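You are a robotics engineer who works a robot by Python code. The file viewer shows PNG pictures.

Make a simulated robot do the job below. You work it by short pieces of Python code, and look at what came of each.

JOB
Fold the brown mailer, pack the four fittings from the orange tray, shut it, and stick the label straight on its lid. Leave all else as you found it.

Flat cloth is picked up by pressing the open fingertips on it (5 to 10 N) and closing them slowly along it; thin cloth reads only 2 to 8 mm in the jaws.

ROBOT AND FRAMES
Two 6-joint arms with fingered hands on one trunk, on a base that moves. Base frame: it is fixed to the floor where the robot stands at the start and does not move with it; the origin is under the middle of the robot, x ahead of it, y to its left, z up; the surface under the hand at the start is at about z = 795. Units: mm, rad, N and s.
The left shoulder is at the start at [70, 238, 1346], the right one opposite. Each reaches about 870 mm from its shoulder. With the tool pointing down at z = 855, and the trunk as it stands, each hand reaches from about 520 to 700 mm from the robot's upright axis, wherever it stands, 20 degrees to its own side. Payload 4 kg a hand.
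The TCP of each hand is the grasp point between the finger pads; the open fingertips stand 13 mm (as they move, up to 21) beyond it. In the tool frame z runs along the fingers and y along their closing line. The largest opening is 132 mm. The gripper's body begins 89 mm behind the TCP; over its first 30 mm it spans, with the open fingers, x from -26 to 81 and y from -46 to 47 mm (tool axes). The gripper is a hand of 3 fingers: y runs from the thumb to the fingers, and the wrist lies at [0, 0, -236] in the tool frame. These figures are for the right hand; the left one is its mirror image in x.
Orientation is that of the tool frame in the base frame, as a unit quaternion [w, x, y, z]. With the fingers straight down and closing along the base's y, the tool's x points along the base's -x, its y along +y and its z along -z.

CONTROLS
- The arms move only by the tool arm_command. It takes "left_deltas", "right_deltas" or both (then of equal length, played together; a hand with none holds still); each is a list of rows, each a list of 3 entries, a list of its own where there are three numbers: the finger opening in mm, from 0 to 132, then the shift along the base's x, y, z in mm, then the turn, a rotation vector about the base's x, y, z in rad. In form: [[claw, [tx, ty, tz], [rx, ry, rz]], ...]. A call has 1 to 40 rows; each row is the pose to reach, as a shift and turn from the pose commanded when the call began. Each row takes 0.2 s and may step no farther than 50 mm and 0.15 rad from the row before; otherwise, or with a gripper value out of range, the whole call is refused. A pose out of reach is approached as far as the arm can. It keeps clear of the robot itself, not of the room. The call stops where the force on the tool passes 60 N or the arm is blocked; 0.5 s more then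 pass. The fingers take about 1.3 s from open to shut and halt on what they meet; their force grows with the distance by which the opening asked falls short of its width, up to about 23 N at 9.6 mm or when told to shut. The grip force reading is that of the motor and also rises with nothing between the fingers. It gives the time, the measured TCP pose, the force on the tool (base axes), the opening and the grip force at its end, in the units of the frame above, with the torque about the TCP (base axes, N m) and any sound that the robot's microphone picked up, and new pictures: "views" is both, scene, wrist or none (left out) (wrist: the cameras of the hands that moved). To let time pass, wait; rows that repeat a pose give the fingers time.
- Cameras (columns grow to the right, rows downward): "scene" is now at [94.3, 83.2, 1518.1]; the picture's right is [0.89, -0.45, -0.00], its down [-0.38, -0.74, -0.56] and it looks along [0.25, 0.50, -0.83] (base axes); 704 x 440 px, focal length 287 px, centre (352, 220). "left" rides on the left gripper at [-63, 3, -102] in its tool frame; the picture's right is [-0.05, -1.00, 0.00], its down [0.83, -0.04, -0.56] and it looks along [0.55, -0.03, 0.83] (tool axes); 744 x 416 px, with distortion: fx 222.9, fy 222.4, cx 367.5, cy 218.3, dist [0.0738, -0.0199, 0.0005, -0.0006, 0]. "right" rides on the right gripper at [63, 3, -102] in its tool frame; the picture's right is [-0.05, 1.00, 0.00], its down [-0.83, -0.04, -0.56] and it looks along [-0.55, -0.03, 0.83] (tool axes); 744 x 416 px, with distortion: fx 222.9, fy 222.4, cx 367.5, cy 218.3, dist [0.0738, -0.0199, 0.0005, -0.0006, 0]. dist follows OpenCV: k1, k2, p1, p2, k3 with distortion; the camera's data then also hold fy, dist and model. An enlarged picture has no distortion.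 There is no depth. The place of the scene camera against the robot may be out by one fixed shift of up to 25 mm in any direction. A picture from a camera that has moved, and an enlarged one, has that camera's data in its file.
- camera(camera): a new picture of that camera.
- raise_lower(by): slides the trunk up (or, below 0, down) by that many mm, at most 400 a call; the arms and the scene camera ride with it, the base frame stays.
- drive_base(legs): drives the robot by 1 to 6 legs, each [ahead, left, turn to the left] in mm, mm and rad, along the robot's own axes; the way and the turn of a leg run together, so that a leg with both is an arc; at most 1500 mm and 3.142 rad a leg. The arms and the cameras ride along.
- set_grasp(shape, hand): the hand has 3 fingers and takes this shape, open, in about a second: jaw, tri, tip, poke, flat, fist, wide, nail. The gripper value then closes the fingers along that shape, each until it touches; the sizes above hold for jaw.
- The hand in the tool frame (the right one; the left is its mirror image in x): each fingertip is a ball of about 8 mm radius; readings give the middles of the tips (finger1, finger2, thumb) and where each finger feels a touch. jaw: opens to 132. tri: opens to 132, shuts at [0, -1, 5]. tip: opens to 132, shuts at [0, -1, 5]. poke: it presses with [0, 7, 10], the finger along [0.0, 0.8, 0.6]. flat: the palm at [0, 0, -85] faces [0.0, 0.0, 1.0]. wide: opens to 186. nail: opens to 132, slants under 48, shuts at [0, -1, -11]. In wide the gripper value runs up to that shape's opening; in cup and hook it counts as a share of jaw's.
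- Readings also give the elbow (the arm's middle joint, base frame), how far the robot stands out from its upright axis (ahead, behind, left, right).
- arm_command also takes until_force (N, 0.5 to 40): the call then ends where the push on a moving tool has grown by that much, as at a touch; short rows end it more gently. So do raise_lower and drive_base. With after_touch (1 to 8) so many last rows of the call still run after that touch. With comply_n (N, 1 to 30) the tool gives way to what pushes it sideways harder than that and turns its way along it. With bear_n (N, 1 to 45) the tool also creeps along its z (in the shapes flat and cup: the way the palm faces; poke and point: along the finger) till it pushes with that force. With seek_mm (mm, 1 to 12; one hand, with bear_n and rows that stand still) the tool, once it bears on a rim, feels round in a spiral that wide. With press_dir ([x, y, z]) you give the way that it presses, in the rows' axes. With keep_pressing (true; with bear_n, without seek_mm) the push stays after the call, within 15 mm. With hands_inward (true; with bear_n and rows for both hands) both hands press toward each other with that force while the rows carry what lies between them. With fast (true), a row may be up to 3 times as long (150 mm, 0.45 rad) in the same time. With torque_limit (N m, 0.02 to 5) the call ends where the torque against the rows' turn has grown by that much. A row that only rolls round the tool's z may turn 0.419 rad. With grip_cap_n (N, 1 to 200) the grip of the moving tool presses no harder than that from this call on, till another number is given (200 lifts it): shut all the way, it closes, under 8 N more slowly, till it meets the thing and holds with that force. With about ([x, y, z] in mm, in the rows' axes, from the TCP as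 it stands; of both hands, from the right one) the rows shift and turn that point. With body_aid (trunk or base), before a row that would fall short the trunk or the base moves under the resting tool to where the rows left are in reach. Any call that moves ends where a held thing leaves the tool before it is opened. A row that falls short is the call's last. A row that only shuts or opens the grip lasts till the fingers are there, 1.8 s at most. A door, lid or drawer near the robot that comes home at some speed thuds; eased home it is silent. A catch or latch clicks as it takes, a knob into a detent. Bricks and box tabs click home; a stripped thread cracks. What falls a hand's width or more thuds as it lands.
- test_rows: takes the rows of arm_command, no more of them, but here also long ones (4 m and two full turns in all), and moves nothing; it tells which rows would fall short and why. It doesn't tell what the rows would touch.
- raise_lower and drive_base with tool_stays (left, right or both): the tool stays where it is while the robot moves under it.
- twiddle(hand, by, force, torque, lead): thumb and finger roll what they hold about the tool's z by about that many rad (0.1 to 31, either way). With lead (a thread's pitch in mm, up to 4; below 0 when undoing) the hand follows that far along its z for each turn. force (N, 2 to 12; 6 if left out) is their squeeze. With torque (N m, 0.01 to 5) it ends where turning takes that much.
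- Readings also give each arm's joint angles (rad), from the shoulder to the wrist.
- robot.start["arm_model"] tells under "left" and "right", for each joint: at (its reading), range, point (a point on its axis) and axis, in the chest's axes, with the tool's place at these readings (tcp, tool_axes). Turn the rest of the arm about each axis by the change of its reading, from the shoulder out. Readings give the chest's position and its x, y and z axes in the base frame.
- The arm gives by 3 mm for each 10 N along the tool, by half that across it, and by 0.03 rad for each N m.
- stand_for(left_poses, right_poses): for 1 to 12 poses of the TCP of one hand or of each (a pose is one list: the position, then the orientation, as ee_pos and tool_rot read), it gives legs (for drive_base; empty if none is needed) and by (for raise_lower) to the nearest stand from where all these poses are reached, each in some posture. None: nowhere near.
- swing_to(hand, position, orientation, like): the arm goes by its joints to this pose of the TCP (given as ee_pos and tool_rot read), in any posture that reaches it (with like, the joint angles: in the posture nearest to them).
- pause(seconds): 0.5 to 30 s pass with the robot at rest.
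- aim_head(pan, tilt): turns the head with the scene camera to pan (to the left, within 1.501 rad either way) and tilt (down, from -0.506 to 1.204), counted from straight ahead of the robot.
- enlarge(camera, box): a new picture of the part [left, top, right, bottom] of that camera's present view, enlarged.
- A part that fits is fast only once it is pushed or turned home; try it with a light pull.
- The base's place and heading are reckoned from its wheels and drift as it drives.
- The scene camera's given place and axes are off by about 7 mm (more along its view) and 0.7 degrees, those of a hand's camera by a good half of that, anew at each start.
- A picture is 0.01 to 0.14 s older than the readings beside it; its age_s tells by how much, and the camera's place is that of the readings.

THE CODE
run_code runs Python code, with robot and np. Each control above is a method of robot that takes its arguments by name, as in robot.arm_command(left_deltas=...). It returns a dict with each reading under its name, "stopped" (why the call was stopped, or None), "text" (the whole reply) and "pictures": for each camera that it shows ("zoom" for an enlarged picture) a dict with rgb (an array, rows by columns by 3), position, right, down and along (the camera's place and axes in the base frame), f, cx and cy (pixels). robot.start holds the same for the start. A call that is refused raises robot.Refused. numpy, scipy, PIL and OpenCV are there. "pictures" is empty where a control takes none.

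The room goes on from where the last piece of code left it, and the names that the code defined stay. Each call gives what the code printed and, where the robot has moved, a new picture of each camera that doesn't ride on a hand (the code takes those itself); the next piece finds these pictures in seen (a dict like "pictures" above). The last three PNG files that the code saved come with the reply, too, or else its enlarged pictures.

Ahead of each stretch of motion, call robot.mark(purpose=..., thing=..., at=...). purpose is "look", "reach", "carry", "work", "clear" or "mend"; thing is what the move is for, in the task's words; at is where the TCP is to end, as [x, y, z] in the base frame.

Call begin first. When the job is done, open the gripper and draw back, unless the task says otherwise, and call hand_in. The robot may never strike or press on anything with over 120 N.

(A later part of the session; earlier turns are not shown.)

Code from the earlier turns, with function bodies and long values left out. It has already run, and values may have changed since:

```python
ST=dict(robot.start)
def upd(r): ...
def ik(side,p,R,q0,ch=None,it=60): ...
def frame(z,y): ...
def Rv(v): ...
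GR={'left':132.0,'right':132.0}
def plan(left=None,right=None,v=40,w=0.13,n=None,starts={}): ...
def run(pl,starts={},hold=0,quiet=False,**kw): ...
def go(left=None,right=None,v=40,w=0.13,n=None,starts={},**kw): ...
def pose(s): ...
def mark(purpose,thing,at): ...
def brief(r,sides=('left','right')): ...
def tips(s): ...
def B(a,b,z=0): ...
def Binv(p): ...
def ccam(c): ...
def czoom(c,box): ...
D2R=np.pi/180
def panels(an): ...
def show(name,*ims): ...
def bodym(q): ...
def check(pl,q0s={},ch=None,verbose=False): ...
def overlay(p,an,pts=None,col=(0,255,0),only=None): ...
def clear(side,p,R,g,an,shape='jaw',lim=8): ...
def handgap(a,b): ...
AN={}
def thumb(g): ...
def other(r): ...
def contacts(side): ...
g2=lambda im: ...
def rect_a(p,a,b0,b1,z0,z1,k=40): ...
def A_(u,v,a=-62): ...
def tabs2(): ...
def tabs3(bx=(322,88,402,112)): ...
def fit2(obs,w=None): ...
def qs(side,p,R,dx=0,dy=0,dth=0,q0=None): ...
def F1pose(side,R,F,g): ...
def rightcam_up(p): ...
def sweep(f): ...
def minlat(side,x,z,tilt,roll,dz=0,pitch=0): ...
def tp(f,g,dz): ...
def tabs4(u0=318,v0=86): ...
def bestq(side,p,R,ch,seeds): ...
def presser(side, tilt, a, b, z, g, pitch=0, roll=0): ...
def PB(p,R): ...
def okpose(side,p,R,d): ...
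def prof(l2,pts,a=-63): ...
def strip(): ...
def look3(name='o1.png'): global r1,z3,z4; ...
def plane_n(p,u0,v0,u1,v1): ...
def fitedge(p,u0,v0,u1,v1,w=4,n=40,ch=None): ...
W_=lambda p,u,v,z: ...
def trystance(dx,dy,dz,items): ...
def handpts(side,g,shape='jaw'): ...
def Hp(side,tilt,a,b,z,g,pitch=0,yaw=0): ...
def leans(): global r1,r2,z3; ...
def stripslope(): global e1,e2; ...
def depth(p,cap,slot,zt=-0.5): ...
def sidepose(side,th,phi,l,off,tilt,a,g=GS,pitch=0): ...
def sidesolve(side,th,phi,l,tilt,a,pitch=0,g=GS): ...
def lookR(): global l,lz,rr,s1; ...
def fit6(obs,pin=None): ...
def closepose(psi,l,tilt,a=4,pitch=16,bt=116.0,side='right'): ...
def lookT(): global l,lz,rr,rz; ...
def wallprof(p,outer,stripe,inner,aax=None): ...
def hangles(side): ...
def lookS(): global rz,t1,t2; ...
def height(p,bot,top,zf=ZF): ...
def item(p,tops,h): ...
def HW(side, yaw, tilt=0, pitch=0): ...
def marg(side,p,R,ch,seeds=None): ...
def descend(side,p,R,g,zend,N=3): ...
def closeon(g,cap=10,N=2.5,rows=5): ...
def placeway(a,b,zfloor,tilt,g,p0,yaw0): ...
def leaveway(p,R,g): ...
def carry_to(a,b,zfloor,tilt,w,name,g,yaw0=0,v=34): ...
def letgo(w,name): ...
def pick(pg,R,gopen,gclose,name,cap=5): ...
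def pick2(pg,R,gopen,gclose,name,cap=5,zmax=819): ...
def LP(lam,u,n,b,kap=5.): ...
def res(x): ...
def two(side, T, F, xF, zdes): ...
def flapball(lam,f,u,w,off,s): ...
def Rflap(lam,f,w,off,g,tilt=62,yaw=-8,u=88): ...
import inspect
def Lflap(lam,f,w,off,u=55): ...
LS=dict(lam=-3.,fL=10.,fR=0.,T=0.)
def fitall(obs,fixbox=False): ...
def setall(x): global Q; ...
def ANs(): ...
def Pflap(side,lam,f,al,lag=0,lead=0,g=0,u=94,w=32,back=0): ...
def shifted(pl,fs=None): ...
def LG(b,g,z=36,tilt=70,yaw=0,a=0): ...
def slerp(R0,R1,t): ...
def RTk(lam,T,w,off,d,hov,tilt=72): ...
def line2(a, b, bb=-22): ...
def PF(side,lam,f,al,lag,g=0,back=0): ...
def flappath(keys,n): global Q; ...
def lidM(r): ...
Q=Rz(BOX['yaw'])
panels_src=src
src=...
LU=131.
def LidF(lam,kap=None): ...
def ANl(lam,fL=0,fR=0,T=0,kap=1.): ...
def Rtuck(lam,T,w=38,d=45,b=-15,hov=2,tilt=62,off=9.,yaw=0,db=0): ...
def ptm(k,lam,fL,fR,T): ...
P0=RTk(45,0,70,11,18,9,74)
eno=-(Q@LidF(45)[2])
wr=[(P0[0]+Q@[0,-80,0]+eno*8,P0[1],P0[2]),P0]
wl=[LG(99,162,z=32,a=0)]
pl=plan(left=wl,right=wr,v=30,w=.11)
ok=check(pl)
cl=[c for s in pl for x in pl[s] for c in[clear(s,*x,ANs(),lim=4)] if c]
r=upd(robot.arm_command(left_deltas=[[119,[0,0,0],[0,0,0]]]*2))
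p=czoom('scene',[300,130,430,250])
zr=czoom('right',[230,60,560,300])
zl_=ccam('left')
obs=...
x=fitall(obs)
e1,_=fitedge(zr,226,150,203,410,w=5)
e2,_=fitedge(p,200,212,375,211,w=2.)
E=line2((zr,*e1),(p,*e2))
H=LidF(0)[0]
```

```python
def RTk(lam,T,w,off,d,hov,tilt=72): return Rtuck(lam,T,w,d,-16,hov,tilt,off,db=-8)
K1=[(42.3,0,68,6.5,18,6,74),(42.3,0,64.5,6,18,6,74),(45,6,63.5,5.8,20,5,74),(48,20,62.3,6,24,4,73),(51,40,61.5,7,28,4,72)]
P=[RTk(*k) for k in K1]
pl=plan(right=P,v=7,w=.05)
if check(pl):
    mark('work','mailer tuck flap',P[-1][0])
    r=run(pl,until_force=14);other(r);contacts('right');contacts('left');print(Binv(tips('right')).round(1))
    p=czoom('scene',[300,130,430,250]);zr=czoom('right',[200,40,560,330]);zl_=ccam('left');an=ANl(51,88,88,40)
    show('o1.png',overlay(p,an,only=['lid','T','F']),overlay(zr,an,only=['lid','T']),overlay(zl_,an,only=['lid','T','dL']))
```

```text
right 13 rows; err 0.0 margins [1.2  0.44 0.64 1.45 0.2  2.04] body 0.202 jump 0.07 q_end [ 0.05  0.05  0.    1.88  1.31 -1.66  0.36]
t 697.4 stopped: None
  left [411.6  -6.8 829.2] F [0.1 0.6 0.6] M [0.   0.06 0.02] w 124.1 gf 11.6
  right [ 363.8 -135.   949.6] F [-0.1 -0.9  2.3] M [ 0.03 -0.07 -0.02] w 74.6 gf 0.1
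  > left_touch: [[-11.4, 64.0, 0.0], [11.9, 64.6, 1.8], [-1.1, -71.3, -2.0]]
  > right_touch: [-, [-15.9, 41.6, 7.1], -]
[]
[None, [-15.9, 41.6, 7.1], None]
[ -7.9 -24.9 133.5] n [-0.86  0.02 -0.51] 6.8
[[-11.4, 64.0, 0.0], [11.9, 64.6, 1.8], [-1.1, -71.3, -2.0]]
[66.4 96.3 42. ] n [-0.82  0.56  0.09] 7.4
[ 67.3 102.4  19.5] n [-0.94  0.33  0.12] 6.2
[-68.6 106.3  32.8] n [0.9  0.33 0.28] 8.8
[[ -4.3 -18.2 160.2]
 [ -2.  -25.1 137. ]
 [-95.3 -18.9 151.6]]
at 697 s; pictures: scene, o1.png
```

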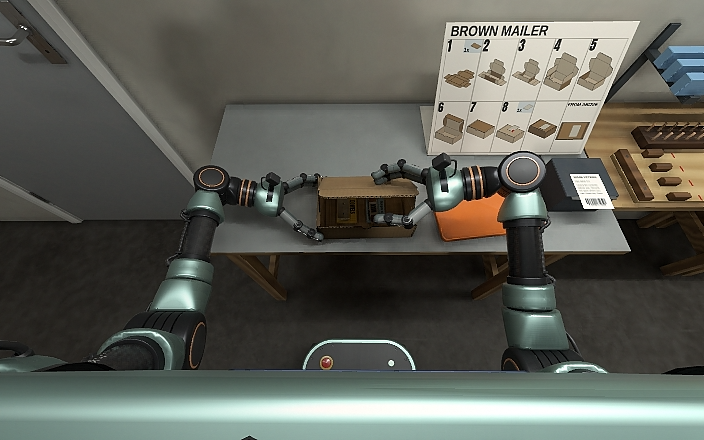

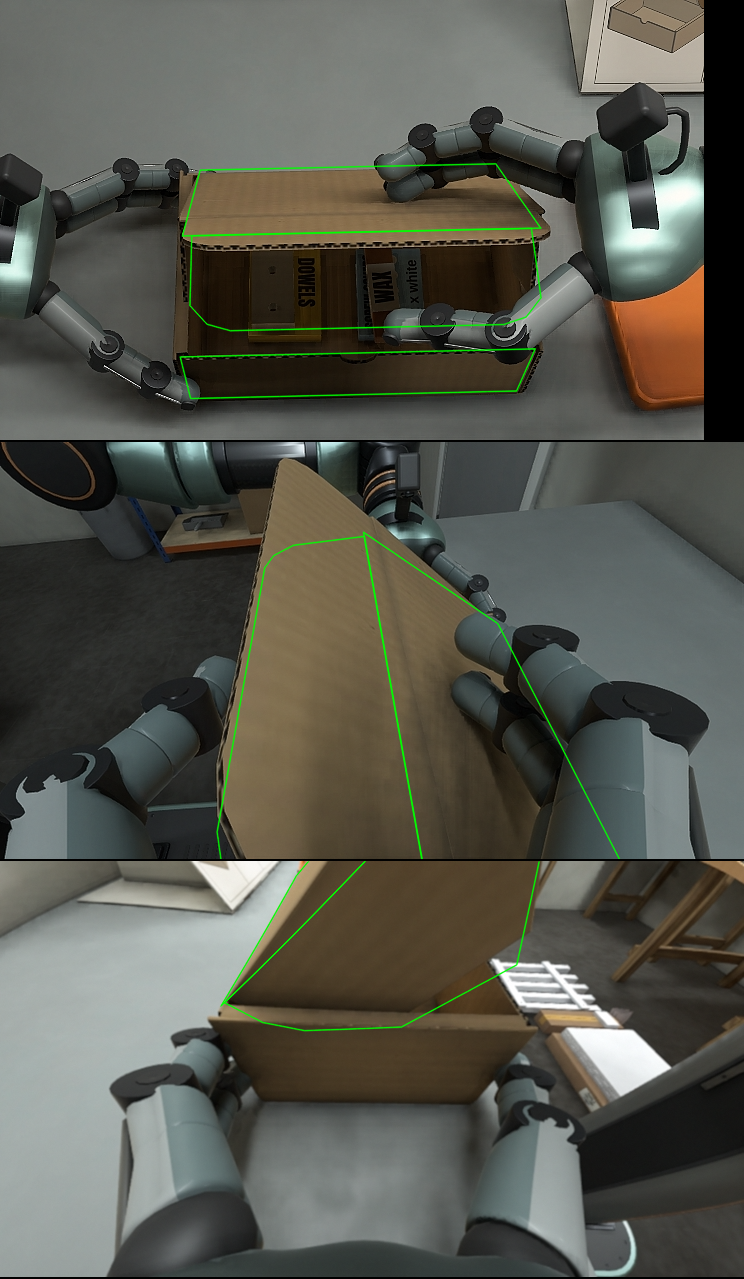

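```python
PE=RTk(58,104,31,8,38,1);RE=PE[1];gE=PE[2];print(gE,Q.T@RE)
def TH(a,z,R=None,g=None,b=-16): 
    R=RE if R is None else R;g=gE if g is None else g
    return (B(a,b,z)-R@thumb(g),R,g)
def Edge(lam,T,w=57,off=0): t=T*D2R;return LP(lam,LU+w*np.cos(t)+off*np.sin(t),w*np.sin(t)-off*np.cos(t),0)[[0,2]]
pR,RR_=pose('right')
wr=[TH(-101,180,slerp(RR_,RE,.2),72),TH(-88,212,slerp(RR_,RE,.55),60),TH(-60,216)]
pl=plan(right=wr,v=22,w=.11);ok=check(pl)
cl=[(clear('right',*x,ANl(43,88,88,0),lim=3),clear('right',*x,ANl(47,88,88,0),lim=3)) for x in pl['right']];print(cl,Edge(43,0),Edge(47,0))
if ok and not any(c for cc in cl[1:] for c in cc):
    mark('mend','mailer tuck flap',wr[-1][0])
    r=run(pl);other(r);print(Binv(tips('right')).round(1))
    p=czoom('scene',[300,130,430,250]);zr=czoom('right',[130,40,490,330]);an=ANl(44,88,88,0)
    show('o1.png',overlay(p,an,only=['lid','T','F']),overlay(zr,an,only=['lid','T']))
```

```text
39.268183604962715 [[-0.41  0.88  0.22]
 [ 0.33 -0.08  0.94]
 [ 0.85  0.46 -0.26]]
right 6 rows; err 0.0 margins [1.19 0.46 0.4  1.54 0.36 2.62] body 0.221 jump 0.09 q_end [ 0.04  0.06  0.    2.11  1.29 -1.52  0.13]
[({'lid': (2.0, 'f2tip')}, {}), ({}, {}), ({}, {}), ({}, {}), ({}, {}), ({}, {})] [-60.72 199.19] [-69.99 189.92]
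t 699.1 stopped: None
  left [411.7  -6.9 829.2] F [-0.2  1.5  0.2] M [ 0.01  0.1  -0.05] w 123.8 gf 11.2
  right [ 377.  -133.5 1029.3] F [0.1 1.  0.3] M [0.   0.   0.03] w 42.3 gf 4.2
  > left_touch: [[-11.5, 64.6, 0.3], [12.2, 64.7, 2.9], [-0.9, -71.0, -3.7]]
[]
[[-15.  -16.5 252.9]
 [ -3.9 -24.2 232.4]
 [-60.4 -17.2 217.5]]
at 699 s; pictures: scene, o1.png
```

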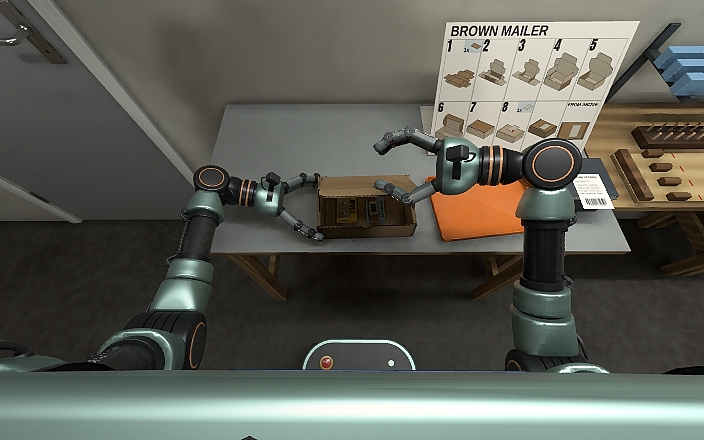

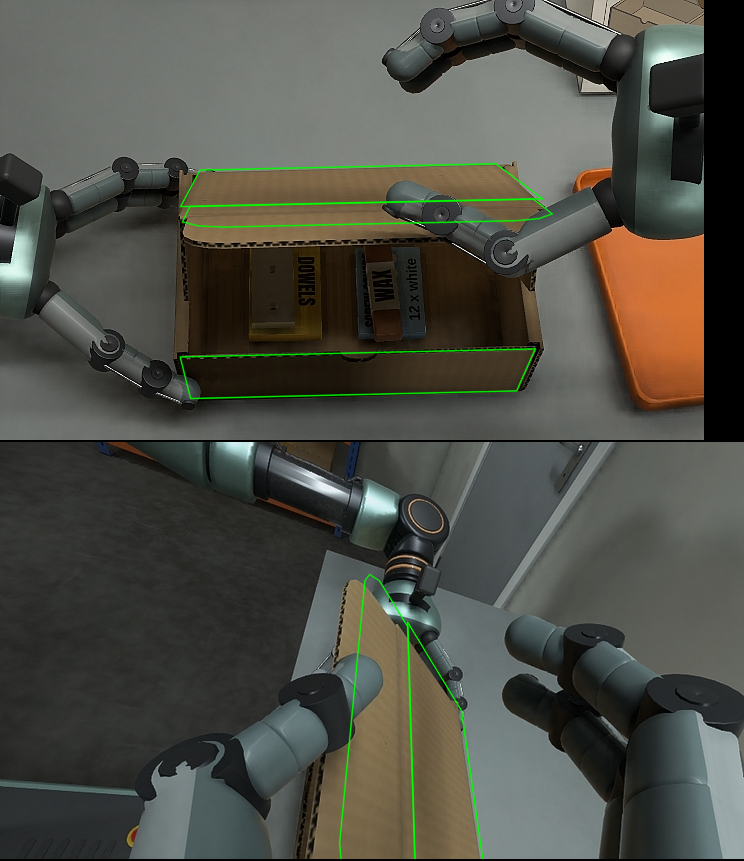

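```python
e1,_=fitedge(zr,348,150,340,200,w=3);e1b,_=fitedge(zr,318,330,308,405,w=4);e2,_=fitedge(p,215,241,420,238,w=2.)
print(e1,e1b,e2)
E=line2((zr,e1[0],e1[1],e1b[2],e1b[3]),(p,*e2),-20);print(E,'r',np.linalg.norm((E-H)[[0,2]]),'ang',np.degrees(np.arctan2(H[0]-E[0],E[2]-H[2])))
z2=czoom('right',[230,120,400,330]);show('o1.png',overlay(z2,ANl(48,88,88,0),only=['lid','T'],pts=np.array([B(*E),tips('right')[2]])))
```

```text
(np.float64(345.9889251029274), np.float64(149.67822801646838), np.float64(339.6134154004241), np.float64(199.93814646406787)) (np.float64(318.2278477836132), np.float64(330.03037970448173), np.float64(307.7337370325054), np.float64(404.9644982710007)) (np.float64(215.02330317107163), np.float64(242.59238335656173), np.float64(419.98925128998326), np.float64(237.26550481552235))
[-72.07 -20.   198.12] r 195.16957195617826 ang 45.654203246896905
at 699 s; pictures: o1.png
```

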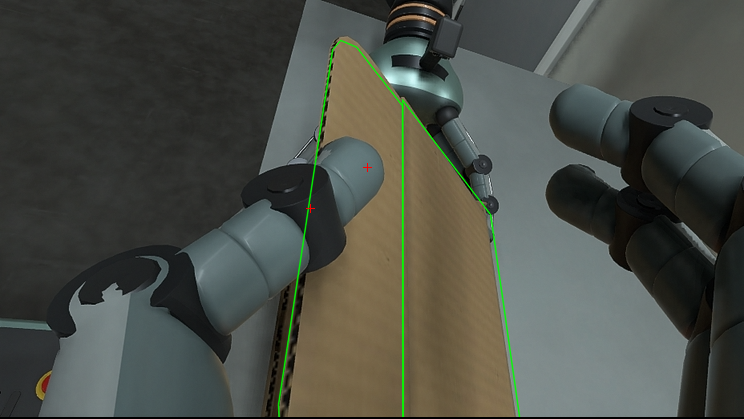

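```python
pts=[(-66.5,201),Edge(48.3,3)+[5,6.5],Edge(49.5,14)+[5.8,6],Edge(50.5,28)+[6.5,6]]
print(np.array(pts).round(1))
wr=[TH(*x) for x in pts];pl=plan(right=wr,v=7,w=.05)
if check(pl):
    mark('work','mailer tuck flap',wr[-1][0])
    r=run(pl,until_force=14);other(r);contacts('right');print(Binv(tips('right')).round(1))
    p=czoom('scene',[300,130,430,250]);zr=czoom('right',[130,40,490,330]);zl_=ccam('left');an=ANl(50.5,88,88,28)
    show('o1.png',overlay(p,an,only=['lid','T','F']),overlay(zr,an,only=['lid','T']),overlay(zl_,an,only=['lid','T','dL']))
```

```text
[[-66.5 201. ]
 [-69.8 191. ]
 [-77.3 178.2]
 [-82.9 162.4]]
right 9 rows; err 0.0 margins [1.06 0.47 0.4  1.56 0.49 2.89] body 0.225 jump 0.02 q_end [-0.09  0.07  0.    2.08  1.3  -1.47 -0.04]
t 702.1 stopped: None
  left [411.7  -6.8 829.2] F [-0.2  0.  -0.4] M [0.06 0.08 0.03] w 123.8 gf 11.2
  right [ 353.3 -132.9  972.4] F [-0.4  0.4  1. ] M [ 0.    0.07 -0.07] w 40.2 gf 0.0
  > left_touch: [[-10.1, 65.4, -0.6], [12.2, 64.5, 1.5], [0.0, -69.8, -2.3]]
  > right_touch: [-, -, [-7.9, -41.6, -14.9]]
[]
[None, None, [-7.9, -41.6, -14.9]]
[-96.4 -35.1 152.4] n [-0.52 -0.78 -0.36] 25.0
[[-40.1 -15.2 195.4]
 [-29.  -24.6 175.5]
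 [-83.6 -15.7 161.4]]
at 702 s; pictures: scene, o1.png
```

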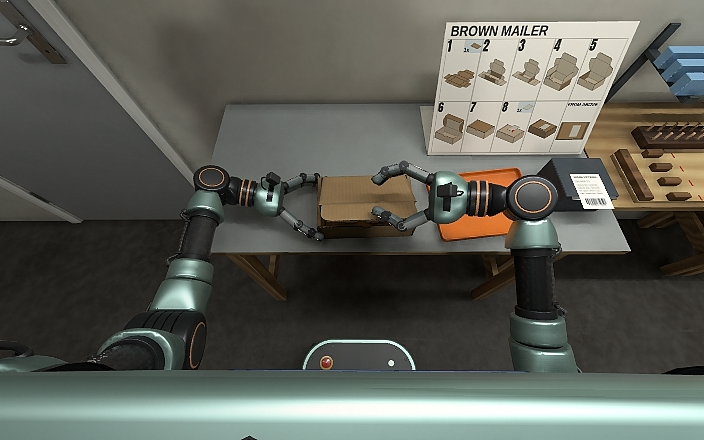

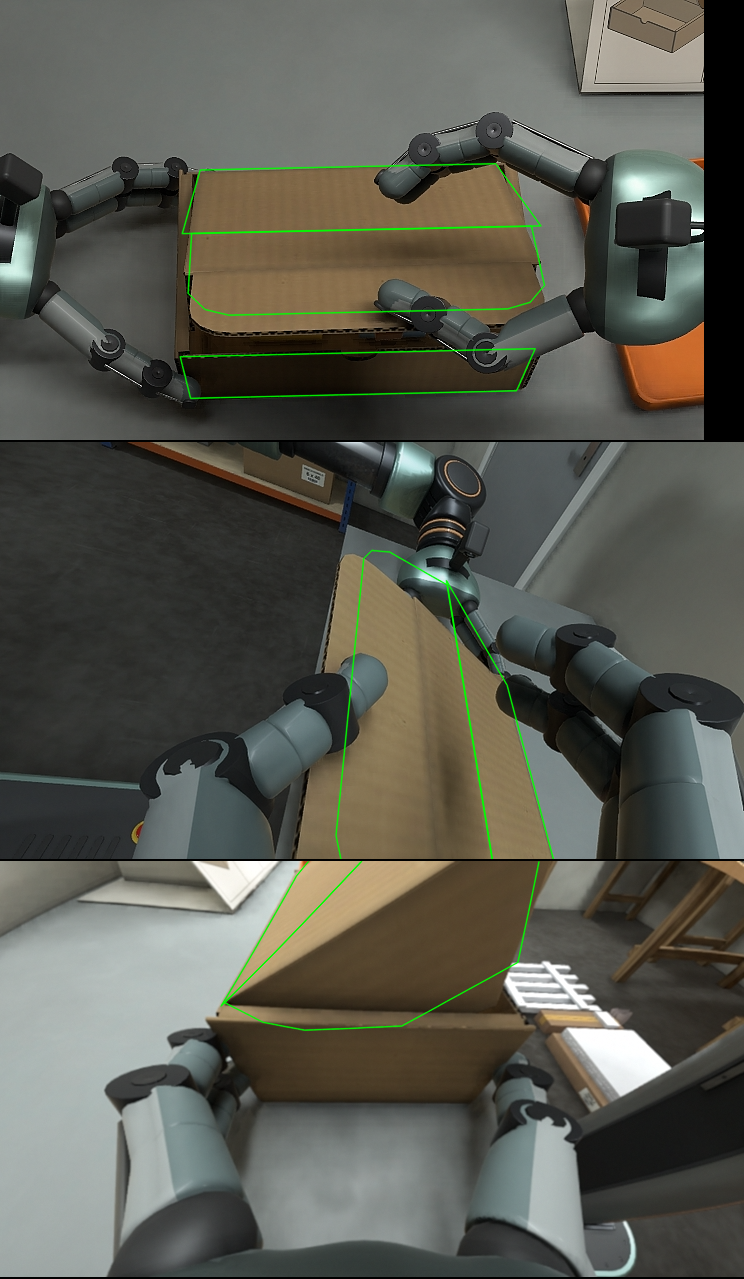

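```python
z3=czoom('left',[300,0,620,180]);show('o1.png',g2(p['rgb']),g2(zr['rgb']),z3['rgb'])
obs=[(p,184,272,('L',131,97.5)),(p,541,264,('L',131,-97.5)),(zr,414,597-442,('L',131,96.5)),(p,236,335,('T',57,70)),(zr,343,558-442,('T',55,76))]
LS.update(lam=60,T=5);x=fitall(obs,True);print(r['text'][:900])
```

```text
c [ 412.1 -109.1] yaw 0.03 lam,fL,fR,T [60.9 88.  88.   4. ] [1.3 1.4 2.  3.7 2.3]
time_s: 702.1
left_ee_pos: [411.8, 490.8, 829.2]
left_tool_rot: [0.446, 0.517, 0.634, -0.364]
left_contact_force: [-0.2, 0.0, -0.4]
left_moment: [0.04, 0.09, 0.03]
left_grip_width: 123.8
left_grasp_force: 11.2
left_shape: wide
left_fingertips: [[-11.7, 71.0, 5.0], [11.3, 69.4, 2.8], [-0.5, -77.7, 3.5]]
left_touch: [[-10.1, 65.4, -0.6], [12.2, 64.5, 1.5], [0.0, -69.8, -2.3]]
left_joint angles: [0.194, 0.194, 0.0, 1.318, 1.414, -1.602, -0.072]
left_elbow: [67.3, 622.8, 958.4]
right_ee_pos: [380.9, 355.3, 972.4]
right_tool_rot: [-0.314, 0.404, 0.683, 0.522]
right_contact_force: [-0.5, 0.3, 1.0]
right_moment: [-0.01, 0.07, -0.07]
right_grip_width: 40.2
right_grasp_force: 0.0
right_shape: wide
right_fingertips: [[12.1, 26.3, 5.3], [-12.5, 27.8, 4.0], [0.9, -27.7, 3.9]]
right_touch: [-, -, [-7.9, -41.6, -14.9]]
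right_joint angles: [-0.108, 0.075, 0.0, 2.079, 1.318, -1.459, -0.049]
right_elbow:
at 702 s; pictures: o1.png
```

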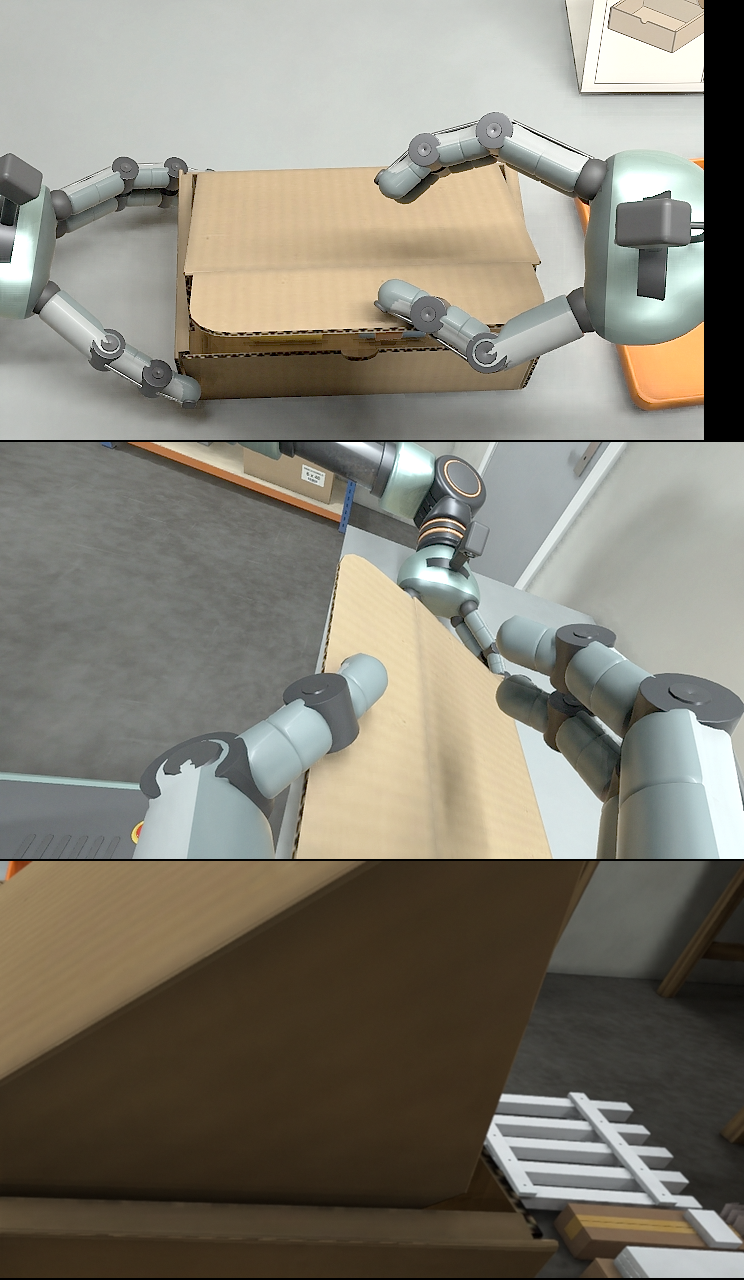

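```python
def RT2(lam,T,w,off,d,hov,tilt=66,b=8): return Rtuck(lam,T,w,d,b,hov,tilt,off,db=-10)
KK=[(49,0,72,3,14,10),(49,0,62,3,14,8),(52,14,58,4,18,6),(54,35,59,5.5,24,5),(55,60,55,7,31,4),(56,82,43,7.5,36,2),(57,106,31,7.5,38,1),(71,104,31,7.5,38,0)]
q=np.array(ST['right_joint angles'])
for k in KK:
    x=RT2(*k)
    for _ in(0,1): q,e,mg,_2=ik('right',x[0],x[1],q)
    print(k,x[0].round(0),round(x[2]),round(e,1),round(min(bodym(q),mg.min()),2),clear('right',*x,ANl(k[0],88,88,k[1]),lim=5),handgap((*pose('left'),124),x))
```

```text
(49, 0, 72, 3, 14, 10) [ 369. -109.  980.] 70 0.0 0.08 {} 150.9
(49, 0, 62, 3, 14, 8) [ 372. -109.  976.] 60 0.0 0.08 {'T': (-4.1, 'thtip')} 150.6
(52, 14, 58, 4, 18, 6) [ 364. -109.  962.] 62 0.0 0.07 {'T': (-5.2, 'thtip')} 146.6
(54, 35, 59, 5.5, 24, 5) [ 358. -109.  946.] 70 0.0 0.07 {'T': (-3.7, 'thtip')} 134.8
(55, 60, 55, 7, 31, 4) [ 361. -109.  930.] 69 0.0 0.07 {'lid': (4.0, 'f2tip'), 'T': (-2.5, 'thtip')} 115.7
(56, 82, 43, 7.5, 36, 2) [ 369. -109.  921.] 55 0.0 0.07 {'lid': (2.0, 'f2tip'), 'T': (-2.2, 'thtip')} 105.7
(57, 106, 31, 7.5, 38, 1) [ 377. -109.  918.] 38 0.0 0.07 {'lid': (1.0, 'f2tip'), 'T': (-2.4, 'thtip')} 104.4
(71, 104, 31, 7.5, 38, 0) [ 366. -109.  891.] 38 0.0 0.07 {'F': (2.9, 'thtip'), 'lid': (-0.0, 'f2tip'), 'T': (-2.4, 'thtip')} 87.0
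at 702 s; pictures: none, as the robot has not moved
```

```python
pR,RR_=pose('right');hv=RT2(47,0,72,8,14,14)
wr=[TH(-66,205,slerp(RR_,hv[1],.15),46,b=-10),TH(-68,214,slerp(RR_,hv[1],.6),60,b=0),hv]
pl=plan(right=wr,v=20,w=.1);n=len(pl['right']);pL,RL_=pose('left')
pl['left']=[(pL,RL_,112.)]*n
ok=check({'right':pl['right']});print([clear('right',*x,ANl(47,88,88,0),lim=3) for x in pl['right']])
if ok:
    mark('mend','mailer tuck flap',hv[0])
    r=run(pl);other(r);contacts('left');print(Binv(tips('right')).round(1))
    p=czoom('scene',[300,130,430,250]);zr=czoom('right',[200,40,560,330]);zl_=ccam('left')
    show('o1.png',g2(p['rgb']),zr['rgb'],zl_['rgb'])
```

```text
right 11 rows; err 0.0 margins [1.11 0.32 0.44 1.58 0.08 2.11] body 0.081 jump 0.11 q_end [ 0.27 -0.08  0.    1.79  1.19 -1.92  0.89]
[{}, {'T': (-3.9, 'thtip')}, {}, {}, {}, {}, {}, {}, {}, {}, {}]
t 704.9 stopped: None
  left [411.7  -6.8 829.2] F [ 0.5 -0.1 -0.6] M [ 0.01  0.06 -0.02] w 122.9 gf 23.1
  right [ 376.3 -108.3  988.2] F [-0.7  1.2 -0.8] M [ 0.01 -0.03 -0.02] w 70.1 gf 0.1
  > left_touch: [[-11.1, 64.7, 1.7], [12.5, 64.8, 1.8], [0.4, -69.9, -2.2]]
[]
[[-11.1, 64.7, 1.7], [12.5, 64.8, 1.8], [0.4, -69.9, -2.2]]
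[67.1 94.6 41.1] n [-0.9   0.44 -0.03] 4.8
[ 67.6 102.4  18.9] n [-0.94  0.31 -0.16] 4.9
[-67.1 107.1  31.5] n [0.83 0.53 0.17] 8.9
[[  6.9   9.2 179.3]
 [ -3.2  -2.4 160. ]
 [-75.8   8.6 207.2]]
at 705 s; pictures: scene, o1.png
```

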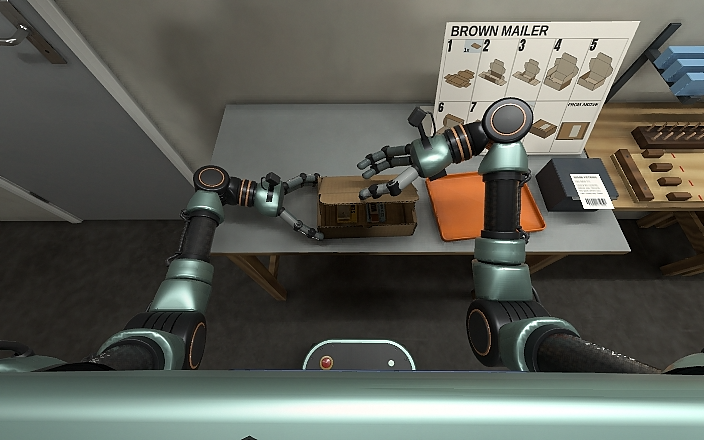

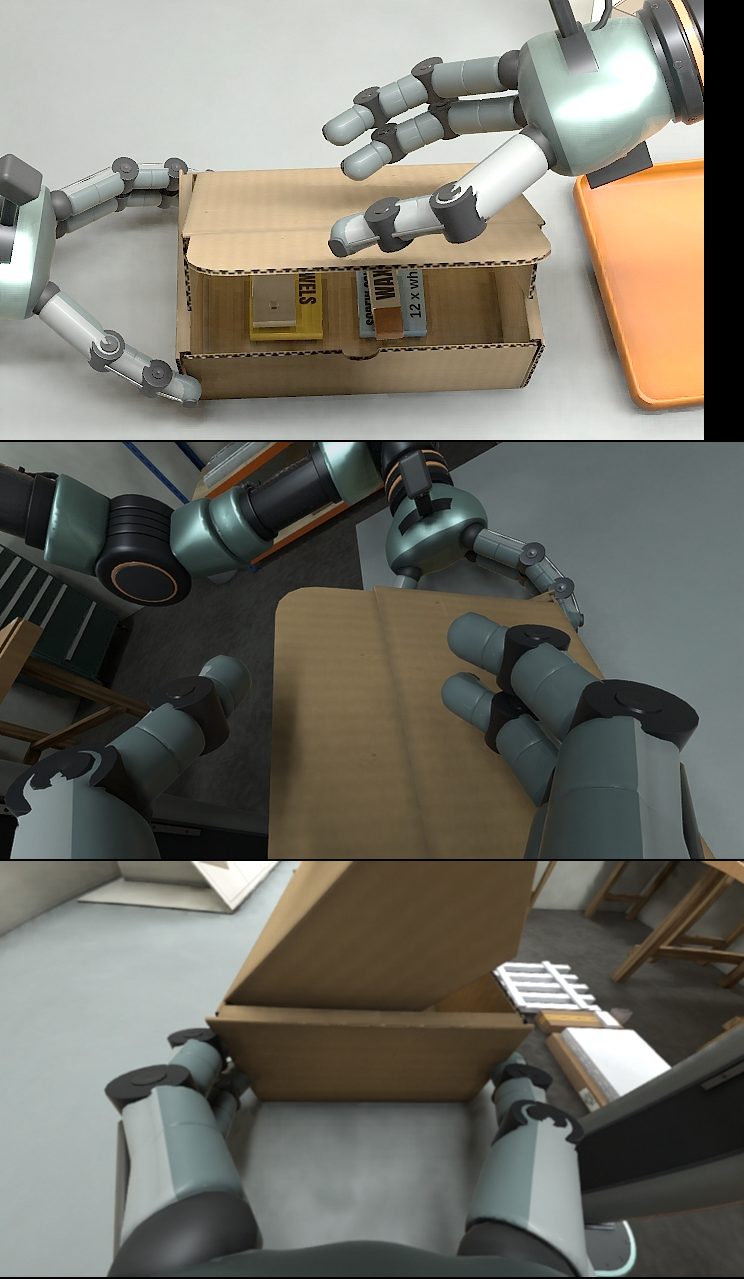

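```python
obs=[(p,523,386,('B',-67.5,-107.5,-1.5)),(zl_,260,1100-861,('B',67,108.2,-1.5)),(zl_,470,1102-861,('B',-67,108.2,-1.5)),(p,181,355,('B',-66.7,105,61.5)),(p,540,342,('B',-66.7,-105,61.5)),(p,194,171,('B',68,96,62.5)),(p,183,238,('L',131,97.5)),(p,544,224,('L',131,-97.5)),(zr,375,588-442,('L',131,96.5)),(p,228,273,('T',57,70)),(p,505,263,('T',57,-70))]
LS.update(lam=50,T=0);x=fitall(obs);setall(x);LS.update(fL=88,fR=88)
e1,_=fitedge(zr,276,180,268,410,w=5);e2,_=fitedge(p,230,270,500,260.5,w=2.)
E=line2((zr,*e1),(p,*e2),8);print(e1,e2,E,'r',np.linalg.norm((E-H)[[0,2]]),'ang',np.degrees(np.arctan2(H[0]-E[0],E[2]-H[2])))
t_=Binv(tips('right'));print(t_.round(1),[(np.linalg.norm((x-H)[[0,2]]).round(1),np.degrees(np.arctan2(H[0]-x[0],x[2]-H[2])).round(1)) for x in t_])
show('o1.png',overlay(p,ANs(),only=['lid','T','F'],pts=tips('right')),overlay(zr,ANs(),only=['lid','T'],pts=tips('right')))
```

```text
c [ 414.8 -109.3] yaw 0.048 lam,fL,fR,T [51.7 88.  88.  -0.8] [1.1 3.8 2.7 1.1 2.2 3.6 1.  0.2 0.8 0.6 5.1]
(np.float64(274.6199911262841), np.float64(179.95199969134902), np.float64(267.4958952009635), np.float64(409.9824659200335)) (np.float64(229.9973254131286), np.float64(269.9239854257608), np.float64(499.99967069899594), np.float64(260.49064091883247)) [-79.73   8.   182.19] r 190.24505407295518 ang 50.70383555283629
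[[  4.5   9.4 179.3]
 [ -5.8  -2.  160. ]
 [-78.2  10.3 207.2]] [(np.float64(133.4), np.float64(28.2)), (np.float64(122.6), np.float64(36.7)), (np.float64(205.9), np.float64(45.1))]
at 705 s; pictures: o1.png
```

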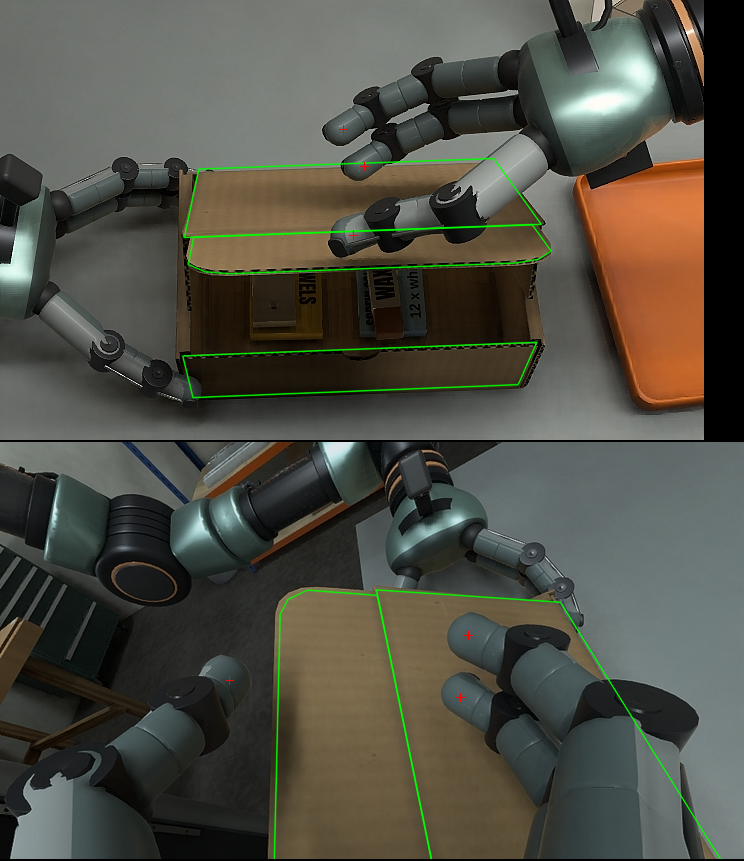

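```python
h1=RT2(51.2,0,72,1.5,14,12);RA,gA=h1[1],h1[2]
def TP(rad,ang,R=None,g=None,b=8): return TH(H[0]-rad*np.sin(ang*D2R),H[2]+rad*np.cos(ang*D2R),RA if R is None else R,gA if g is None else g,b)
mark('reach','mailer tuck flap',TP(195,50.7)[0])
r=go(right=[TP(203,50.7)],v=12,w=.05)
r=go(right=[TP(189,50.7)],v=3,until_force=3)
def polar(x): x=np.array(x);return round(float(np.linalg.norm((x-H)[[0,2]])),1),round(float(np.degrees(np.arctan2(H[0]-x[0],x[2]-H[2]))),1)
contacts('right');print([polar(x) for x in Binv(tips('right'))])
p=czoom('scene',[300,130,430,250]);zr=czoom('right',[200,40,560,330])
show('o1.png',overlay(p,ANs(),only=['lid','T','F']),overlay(zr,ANs(),only=['lid','T']))
```

```text
right 3 rows; err 0.0 margins [1.36 0.32 0.67 1.69 0.09 2.16] body 0.078 jump 0.05 q_end [ 0.21 -0.08  0.    1.85  1.16 -1.9   0.75]
t 706.0 stopped: None
  left [411.8  -6.7 829.1] F [-0.6  0.3  0.2] M [ 0.01  0.08 -0.01] w 122.8 gf 22.5
  right [ 368.4 -111.   975.1] F [ 0.3  0.3 -0.2] M [-0.01  0.   -0.01] w 70.1 gf 0.1
  > left_touch: [[-10.9, 64.7, 1.8], [12.2, 65.4, 1.4], [-0.1, -69.7, -2.3]]
right 5 rows; err 0.0 margins [1.36 0.33 0.68 1.7  0.12 2.26] body 0.084 jump 0.02 q_end [ 0.23 -0.08  0.    1.79  1.15 -1.88  0.72]
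t 707.6 stopped: stopped in row 5 (right hand): the force on the tool changed by as much as was asked; the commanded pose now lies on the row's line, as far along as the tool got
  left [411.9  -6.7 829.2] F [ 1.1  0.7 -0.6] M [-0.03  0.07  0.06] w 122.8 gf 22.9
  right [ 374.3 -109.5  969.7] F [-1.4 -1.3  0.7] M [0.03 0.04 0.02] w 71.8 gf 0.1
  > left_touch: [[-11.0, 64.5, 2.4], [12.4, 64.4, 2.1], [0.5, -70.1, -2.5]]
  > right_touch: [-, -, [-2.3, -38.5, 6.6]]
[None, None, [-2.3, -38.5, 6.6]]
[-78.1   9.3 179.3] n [ 0.73  0.15 -0.66] 8.4
[(122.5, 31.6), (110.6, 40.6), (195.4, 50.9)]
at 708 s; pictures: scene, o1.png
```

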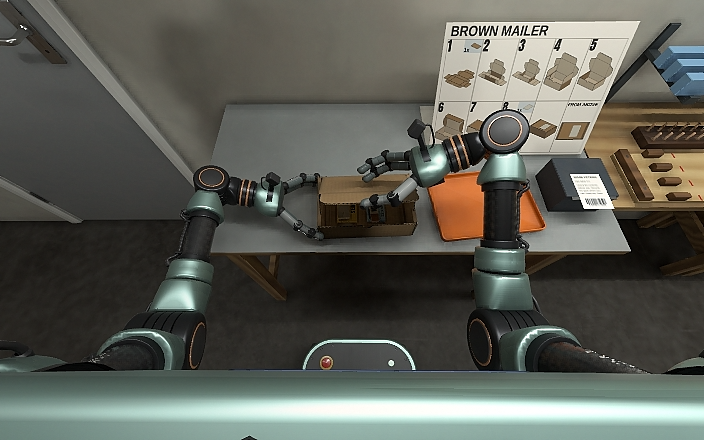

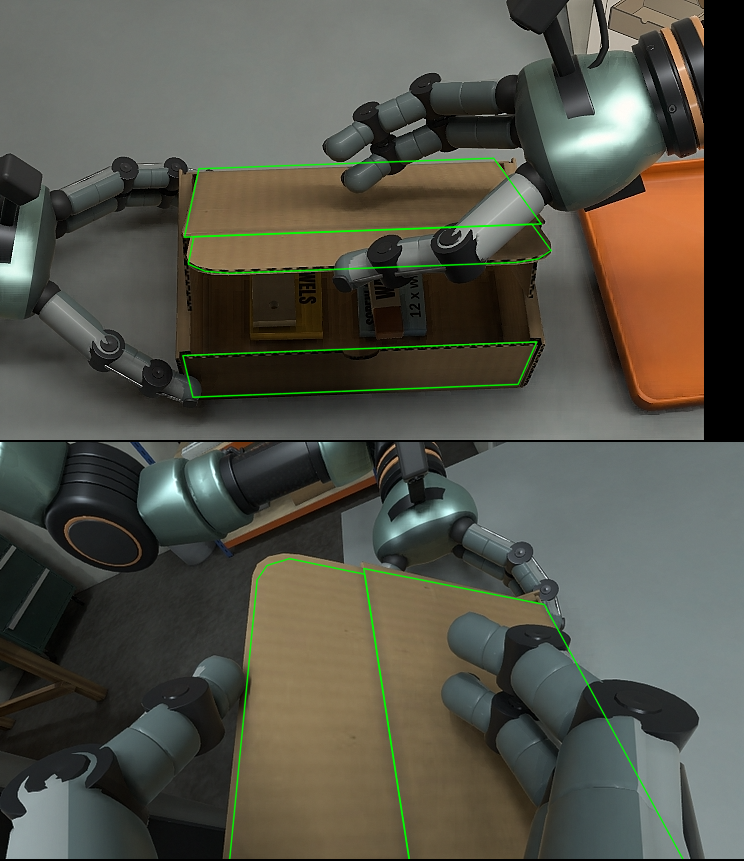

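```python
def RAr(d): return Rv(Q@np.array([0,-d*D2R,0]))@RA
S=[(193,51.3,1),(191,54,6),(188.5,57.5,13),(186.5,61,20),(183.5,65,27)]
wr=[TP(a,b_,RAr(c)) for a,b_,c in S];pl=plan(right=wr,v=5,w=.04)
print(clear('right',*wr[-1],ANl(53,88,88,40),lim=12))
if check(pl):
    mark('work','mailer tuck flap',wr[-1][0])
    r=run(pl,until_force=22);other(r);contacts('right');contacts('left');print([polar(x) for x in Binv(tips('right'))])
    p=czoom('scene',[300,130,430,250]);zr=czoom('right',[200,40,560,330]);zl_=ccam('left');an=ANl(53,88,88,40)
    show('o1.png',overlay(p,an,only=['lid','T','F']),overlay(zr,an,only=['lid','T']),overlay(zl_,an,only=['lid','T','dL']))
```

```text
{'lid': (7.1, 'f2tip'), 'T': (-5.0, 'thtip')}
right 12 rows; err 0.0 margins [1.16 0.32 0.54 1.72 0.13 2.31] body 0.079 jump 0.04 q_end [ 0.01 -0.08  0.    1.98  1.08 -1.7   0.24]
t 710.3 stopped: None
  left [414.9  -3.8 829.5] F [ 7.8  2.6 -0.2] M [-0.01  0.19  0.52] w 122.8 gf 23.3
  right [ 357.1 -110.3  947.9] F [-8.9 -2.6  6. ] M [0.   0.3  0.17] w 71.1 gf 0.0
  > left_touch: [[-12.2, 67.1, 1.8], [11.8, 67.2, 0.4], [-0.2, -68.8, 0.3]]
  > right_touch: [-, -, [-1.9, -39.8, 6.0]]
[]
[None, None, [-1.9, -39.8, 6.0]]
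[-96.3   8.6 140.7] n [ 0.95  0.16 -0.26] 6.9
[[-12.2, 67.1, 1.8], [11.8, 67.2, 0.4], [-0.2, -68.8, 0.3]]
[72.1 97.1 42.3] n [-0.93  0.36 -0.06] 4.9
[ 72.5 106.5  20.2] n [-0.75  0.58  0.32] 4.3
[-63.5 107.6  31.7] n [0.93 0.33 0.14] 8.4
[(132.1, 39.2), (114.5, 45.2), (188.6, 64.6)]
at 710 s; pictures: scene, o1.png
```

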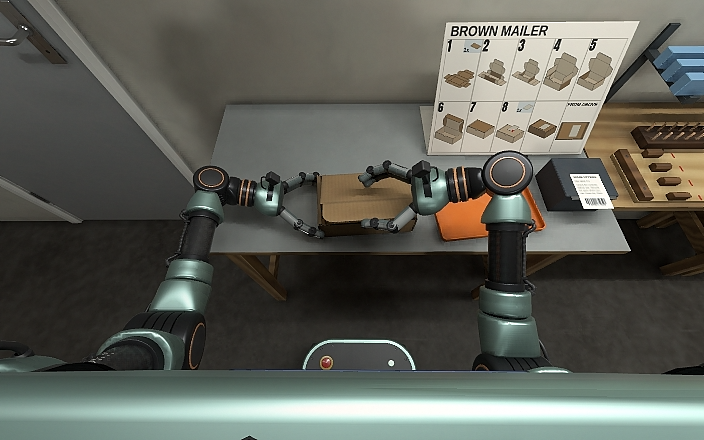

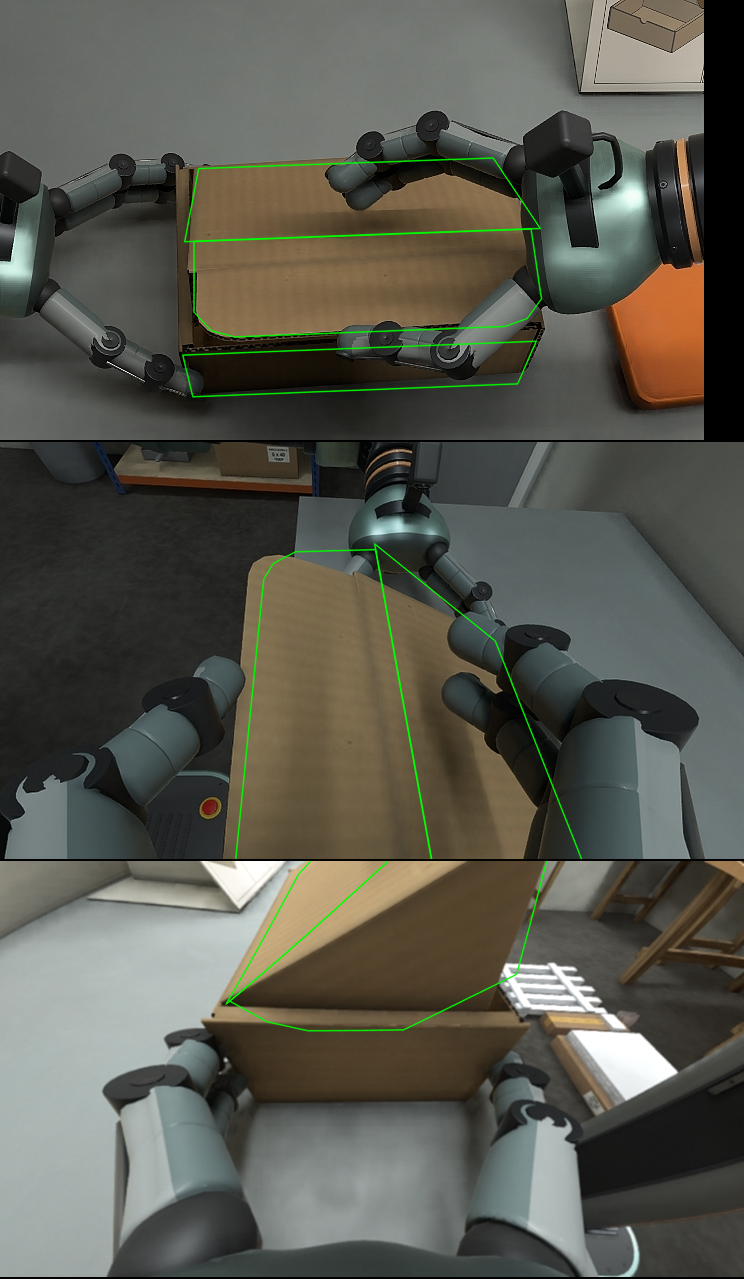

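```python
S2=[(179.5,66.3,29),(175.5,67.6,31)]
wr2=[TP(a,b_,RAr(c)) for a,b_,c in S2];pl=plan(right=wr2,v=2.5,w=.04,starts={'right':wr[-1]})
if check(pl):
    r=run(pl,starts={'right':wr[-1]},until_force=10);other(r);contacts('right');contacts('left');print([polar(x) for x in Binv(tips('right'))])
    p=czoom('scene',[300,130,430,250]);zr=czoom('right',[200,40,560,330]);zl_=ccam('left');an=ANl(54,88,88,45)
    show('o1.png',overlay(p,an,only=['lid','T','F']),overlay(zr,an,only=['lid','T']),overlay(zl_,an,only=['lid','T','dL']))
```

```text
right 4 rows; err 0.0 margins [1.15 0.32 0.54 1.79 0.32 2.79] body 0.078 jump 0.05 q_end [-0.01 -0.08  0.    1.96  1.07 -1.66  0.15]
t 711.6 stopped: None
  left [413.3  -6.7 831.4] F [0.5 0.2 0.4] M [0.02 0.04 0.18] w 123.5 gf 22.9
  right [ 363.1 -112.   938.6] F [ 0.1 -0.8  1.2] M [-0.17  0.02  0.  ] w 70.4 gf 0.0
  > left_touch: [[-11.7, 64.4, 3.0], [11.8, 65.3, 1.9], [0.7, -71.0, -0.1]]
  > right_touch: [-, -, [-1.5, -22.9, -82.2]]
[]
[None, None, [-1.5, -22.9, -82.2]]
[-85.5 -73.8 167.6] n [ 0.11 -0.9   0.43] 89.7
[[-11.7, 64.4, 3.0], [11.8, 65.3, 1.9], [0.7, -71.0, -0.1]]
[67.4 92.5 43.5] n [-0.98  0.19 -0.03] 5.7
[ 68.8 101.4  21.8] n [-0.9   0.39  0.2 ] 4.0
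[-67.4 106.5  32.7] n [0.94 0.35 0.02] 6.1
[(124.7, 39.2), (106.2, 44.8), (176.1, 67.5)]
at 712 s; pictures: scene, o1.png
```

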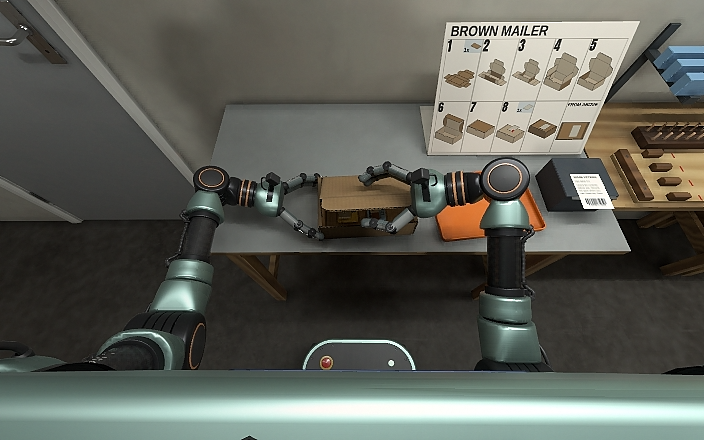

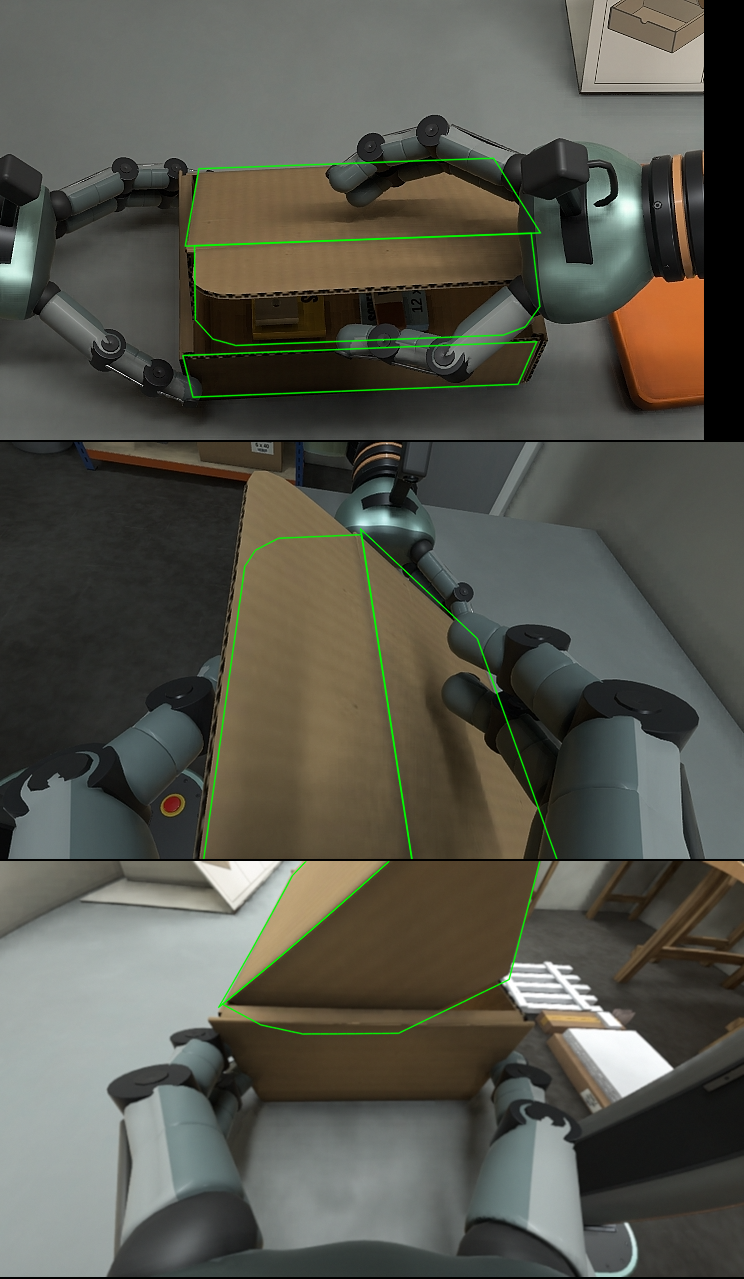

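```python
obs=[(p,183,356,('B',-66.7,105,61.5)),(p,545,336,('B',-66.7,-105,61.5)),(zl_,260,1101-861,('B',67,108.2,-1.5)),(zl_,470,1101-861,('B',-67,108.2,-1.5)),(p,195,171,('B',68,96,62.5)),(p,187,250,('L',131,97.5)),(zr,360,535-442,('L',131,96.5)),(p,232,296,('T',57,70)),(zr,250,476-442,('T',55,76))]
LS.update(lam=55,T=2);x=fitall(obs);setall(x);LS.update(fL=88,fR=88)
def PT(lam,T,g=0,lag=0,lead=0,w=33,b=-74,al=90):
    H_,eu,en=LidF(lam);t=T*D2R;ew=eu*np.cos(t)+en*np.sin(t);ef=en*np.cos(t)-eu*np.sin(t)
    z=np.array([0,1.,0])*np.sin(al*D2R)-ew*np.cos(al*D2R);y=-ef
    R=Rv([0,-lead*D2R,0])@frame(z*np.cos(lag*D2R)-y*np.sin(lag*D2R),y*np.cos(lag*D2R)+z*np.sin(lag*D2R))
    P_=H_+LU*eu+w*ew+[0,b,0];return (B(*(P_-5*R[:,2])),Q@R,g)
pR,RR_=pose('right');pp=PT(53,0,40,8)
wr=[(pR+Q@[-6,-45,4],slerp(RR_,pp[1],.25),66),(pp[0]+Q@[-1,0,-4],slerp(RR_,pp[1],.8),54),pp]
pl=plan(right=wr,v=18,w=.09);print(check(pl))
for x in pl['right']: print(Binv(x[0]).round(0),clear('right',*x,ANl(55,88,88,2),lim=4),clear('right',*x,ANl(51,88,88,0),lim=4))
q=np.array(ST['right_joint angles'])
for T,lag in((0,8),(25,10),(50,16),(70,22),(80,24)):
    x=PT(52,T,2,lag,8)
    for _ in(0,1): q,e,mg,_2=ik('right',x[0],x[1],q)
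    print(T,Binv(x[0]).round(0),round(e,1),round(min(bodym(q),mg.min()),2),q.round(2),clear('right',*x,ANl(52,88,88,T),lim=8))
```

```text
c [ 416.  -110.8] yaw 0.064 lam,fL,fR,T [54.8 88.  88.   2.4] [2.4 3.1 3.5 1.7 3.4 0.4 1.8 2.4 3.1]
right 10 rows; err 0.0 margins [1.15 0.42 0.57 1.13 0.28 2.25] body 0.174 jump 0.12 q_end [ 0.13  0.25  0.    1.63  1.73 -1.73 -0.75]
True
[-55. -15. 142.] {'T': (2.0, 'thprox')} {'lid': (3.5, 'f2tip'), 'T': (0.6, 'body')}
[-57. -32. 144.] {} {}
[-59. -45. 145.] {} {}
[-60. -52. 148.] {} {}
[-61. -59. 150.] {} {}
[-62. -65. 152.] {} {}
[-63. -72. 155.] {} {}
[-64. -79. 157.] {} {}
[-64. -79. 159.] {} {}
[-63. -79. 161.] {} {}
0 [-61. -79. 163.] 0.0 0.3 [ 0.13  0.25  0.    1.64  1.73 -1.71 -0.86] {'T': (-2.1, 'f1tip')}
25 [-68. -79. 151.] 0.0 0.36 [ 0.06  0.27  0.    1.72  1.68 -1.65 -1.29] {'T': (-2.1, 'f1tip')}
50 [-68. -79. 137.] 0.0 0.45 [-0.02  0.29  0.    1.83  1.59 -1.53 -1.69] {'T': (-2.2, 'f1tip')}
70 [-65. -79. 126.] 0.0 0.46 [-0.12  0.3   0.    1.92  1.52 -1.36 -2.01] {'T': (-2.5, 'f1tip'), 'dR': (4.4, 'thtip')}
80 [-62. -79. 122.] 0.0 0.46 [-0.17  0.3   0.    1.94  1.53 -1.27 -2.21] {'T': (-2.5, 'f1tip'), 'dR': (-0.9, 'thmid')}
at 712 s; pictures: none, as the robot has not moved
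```

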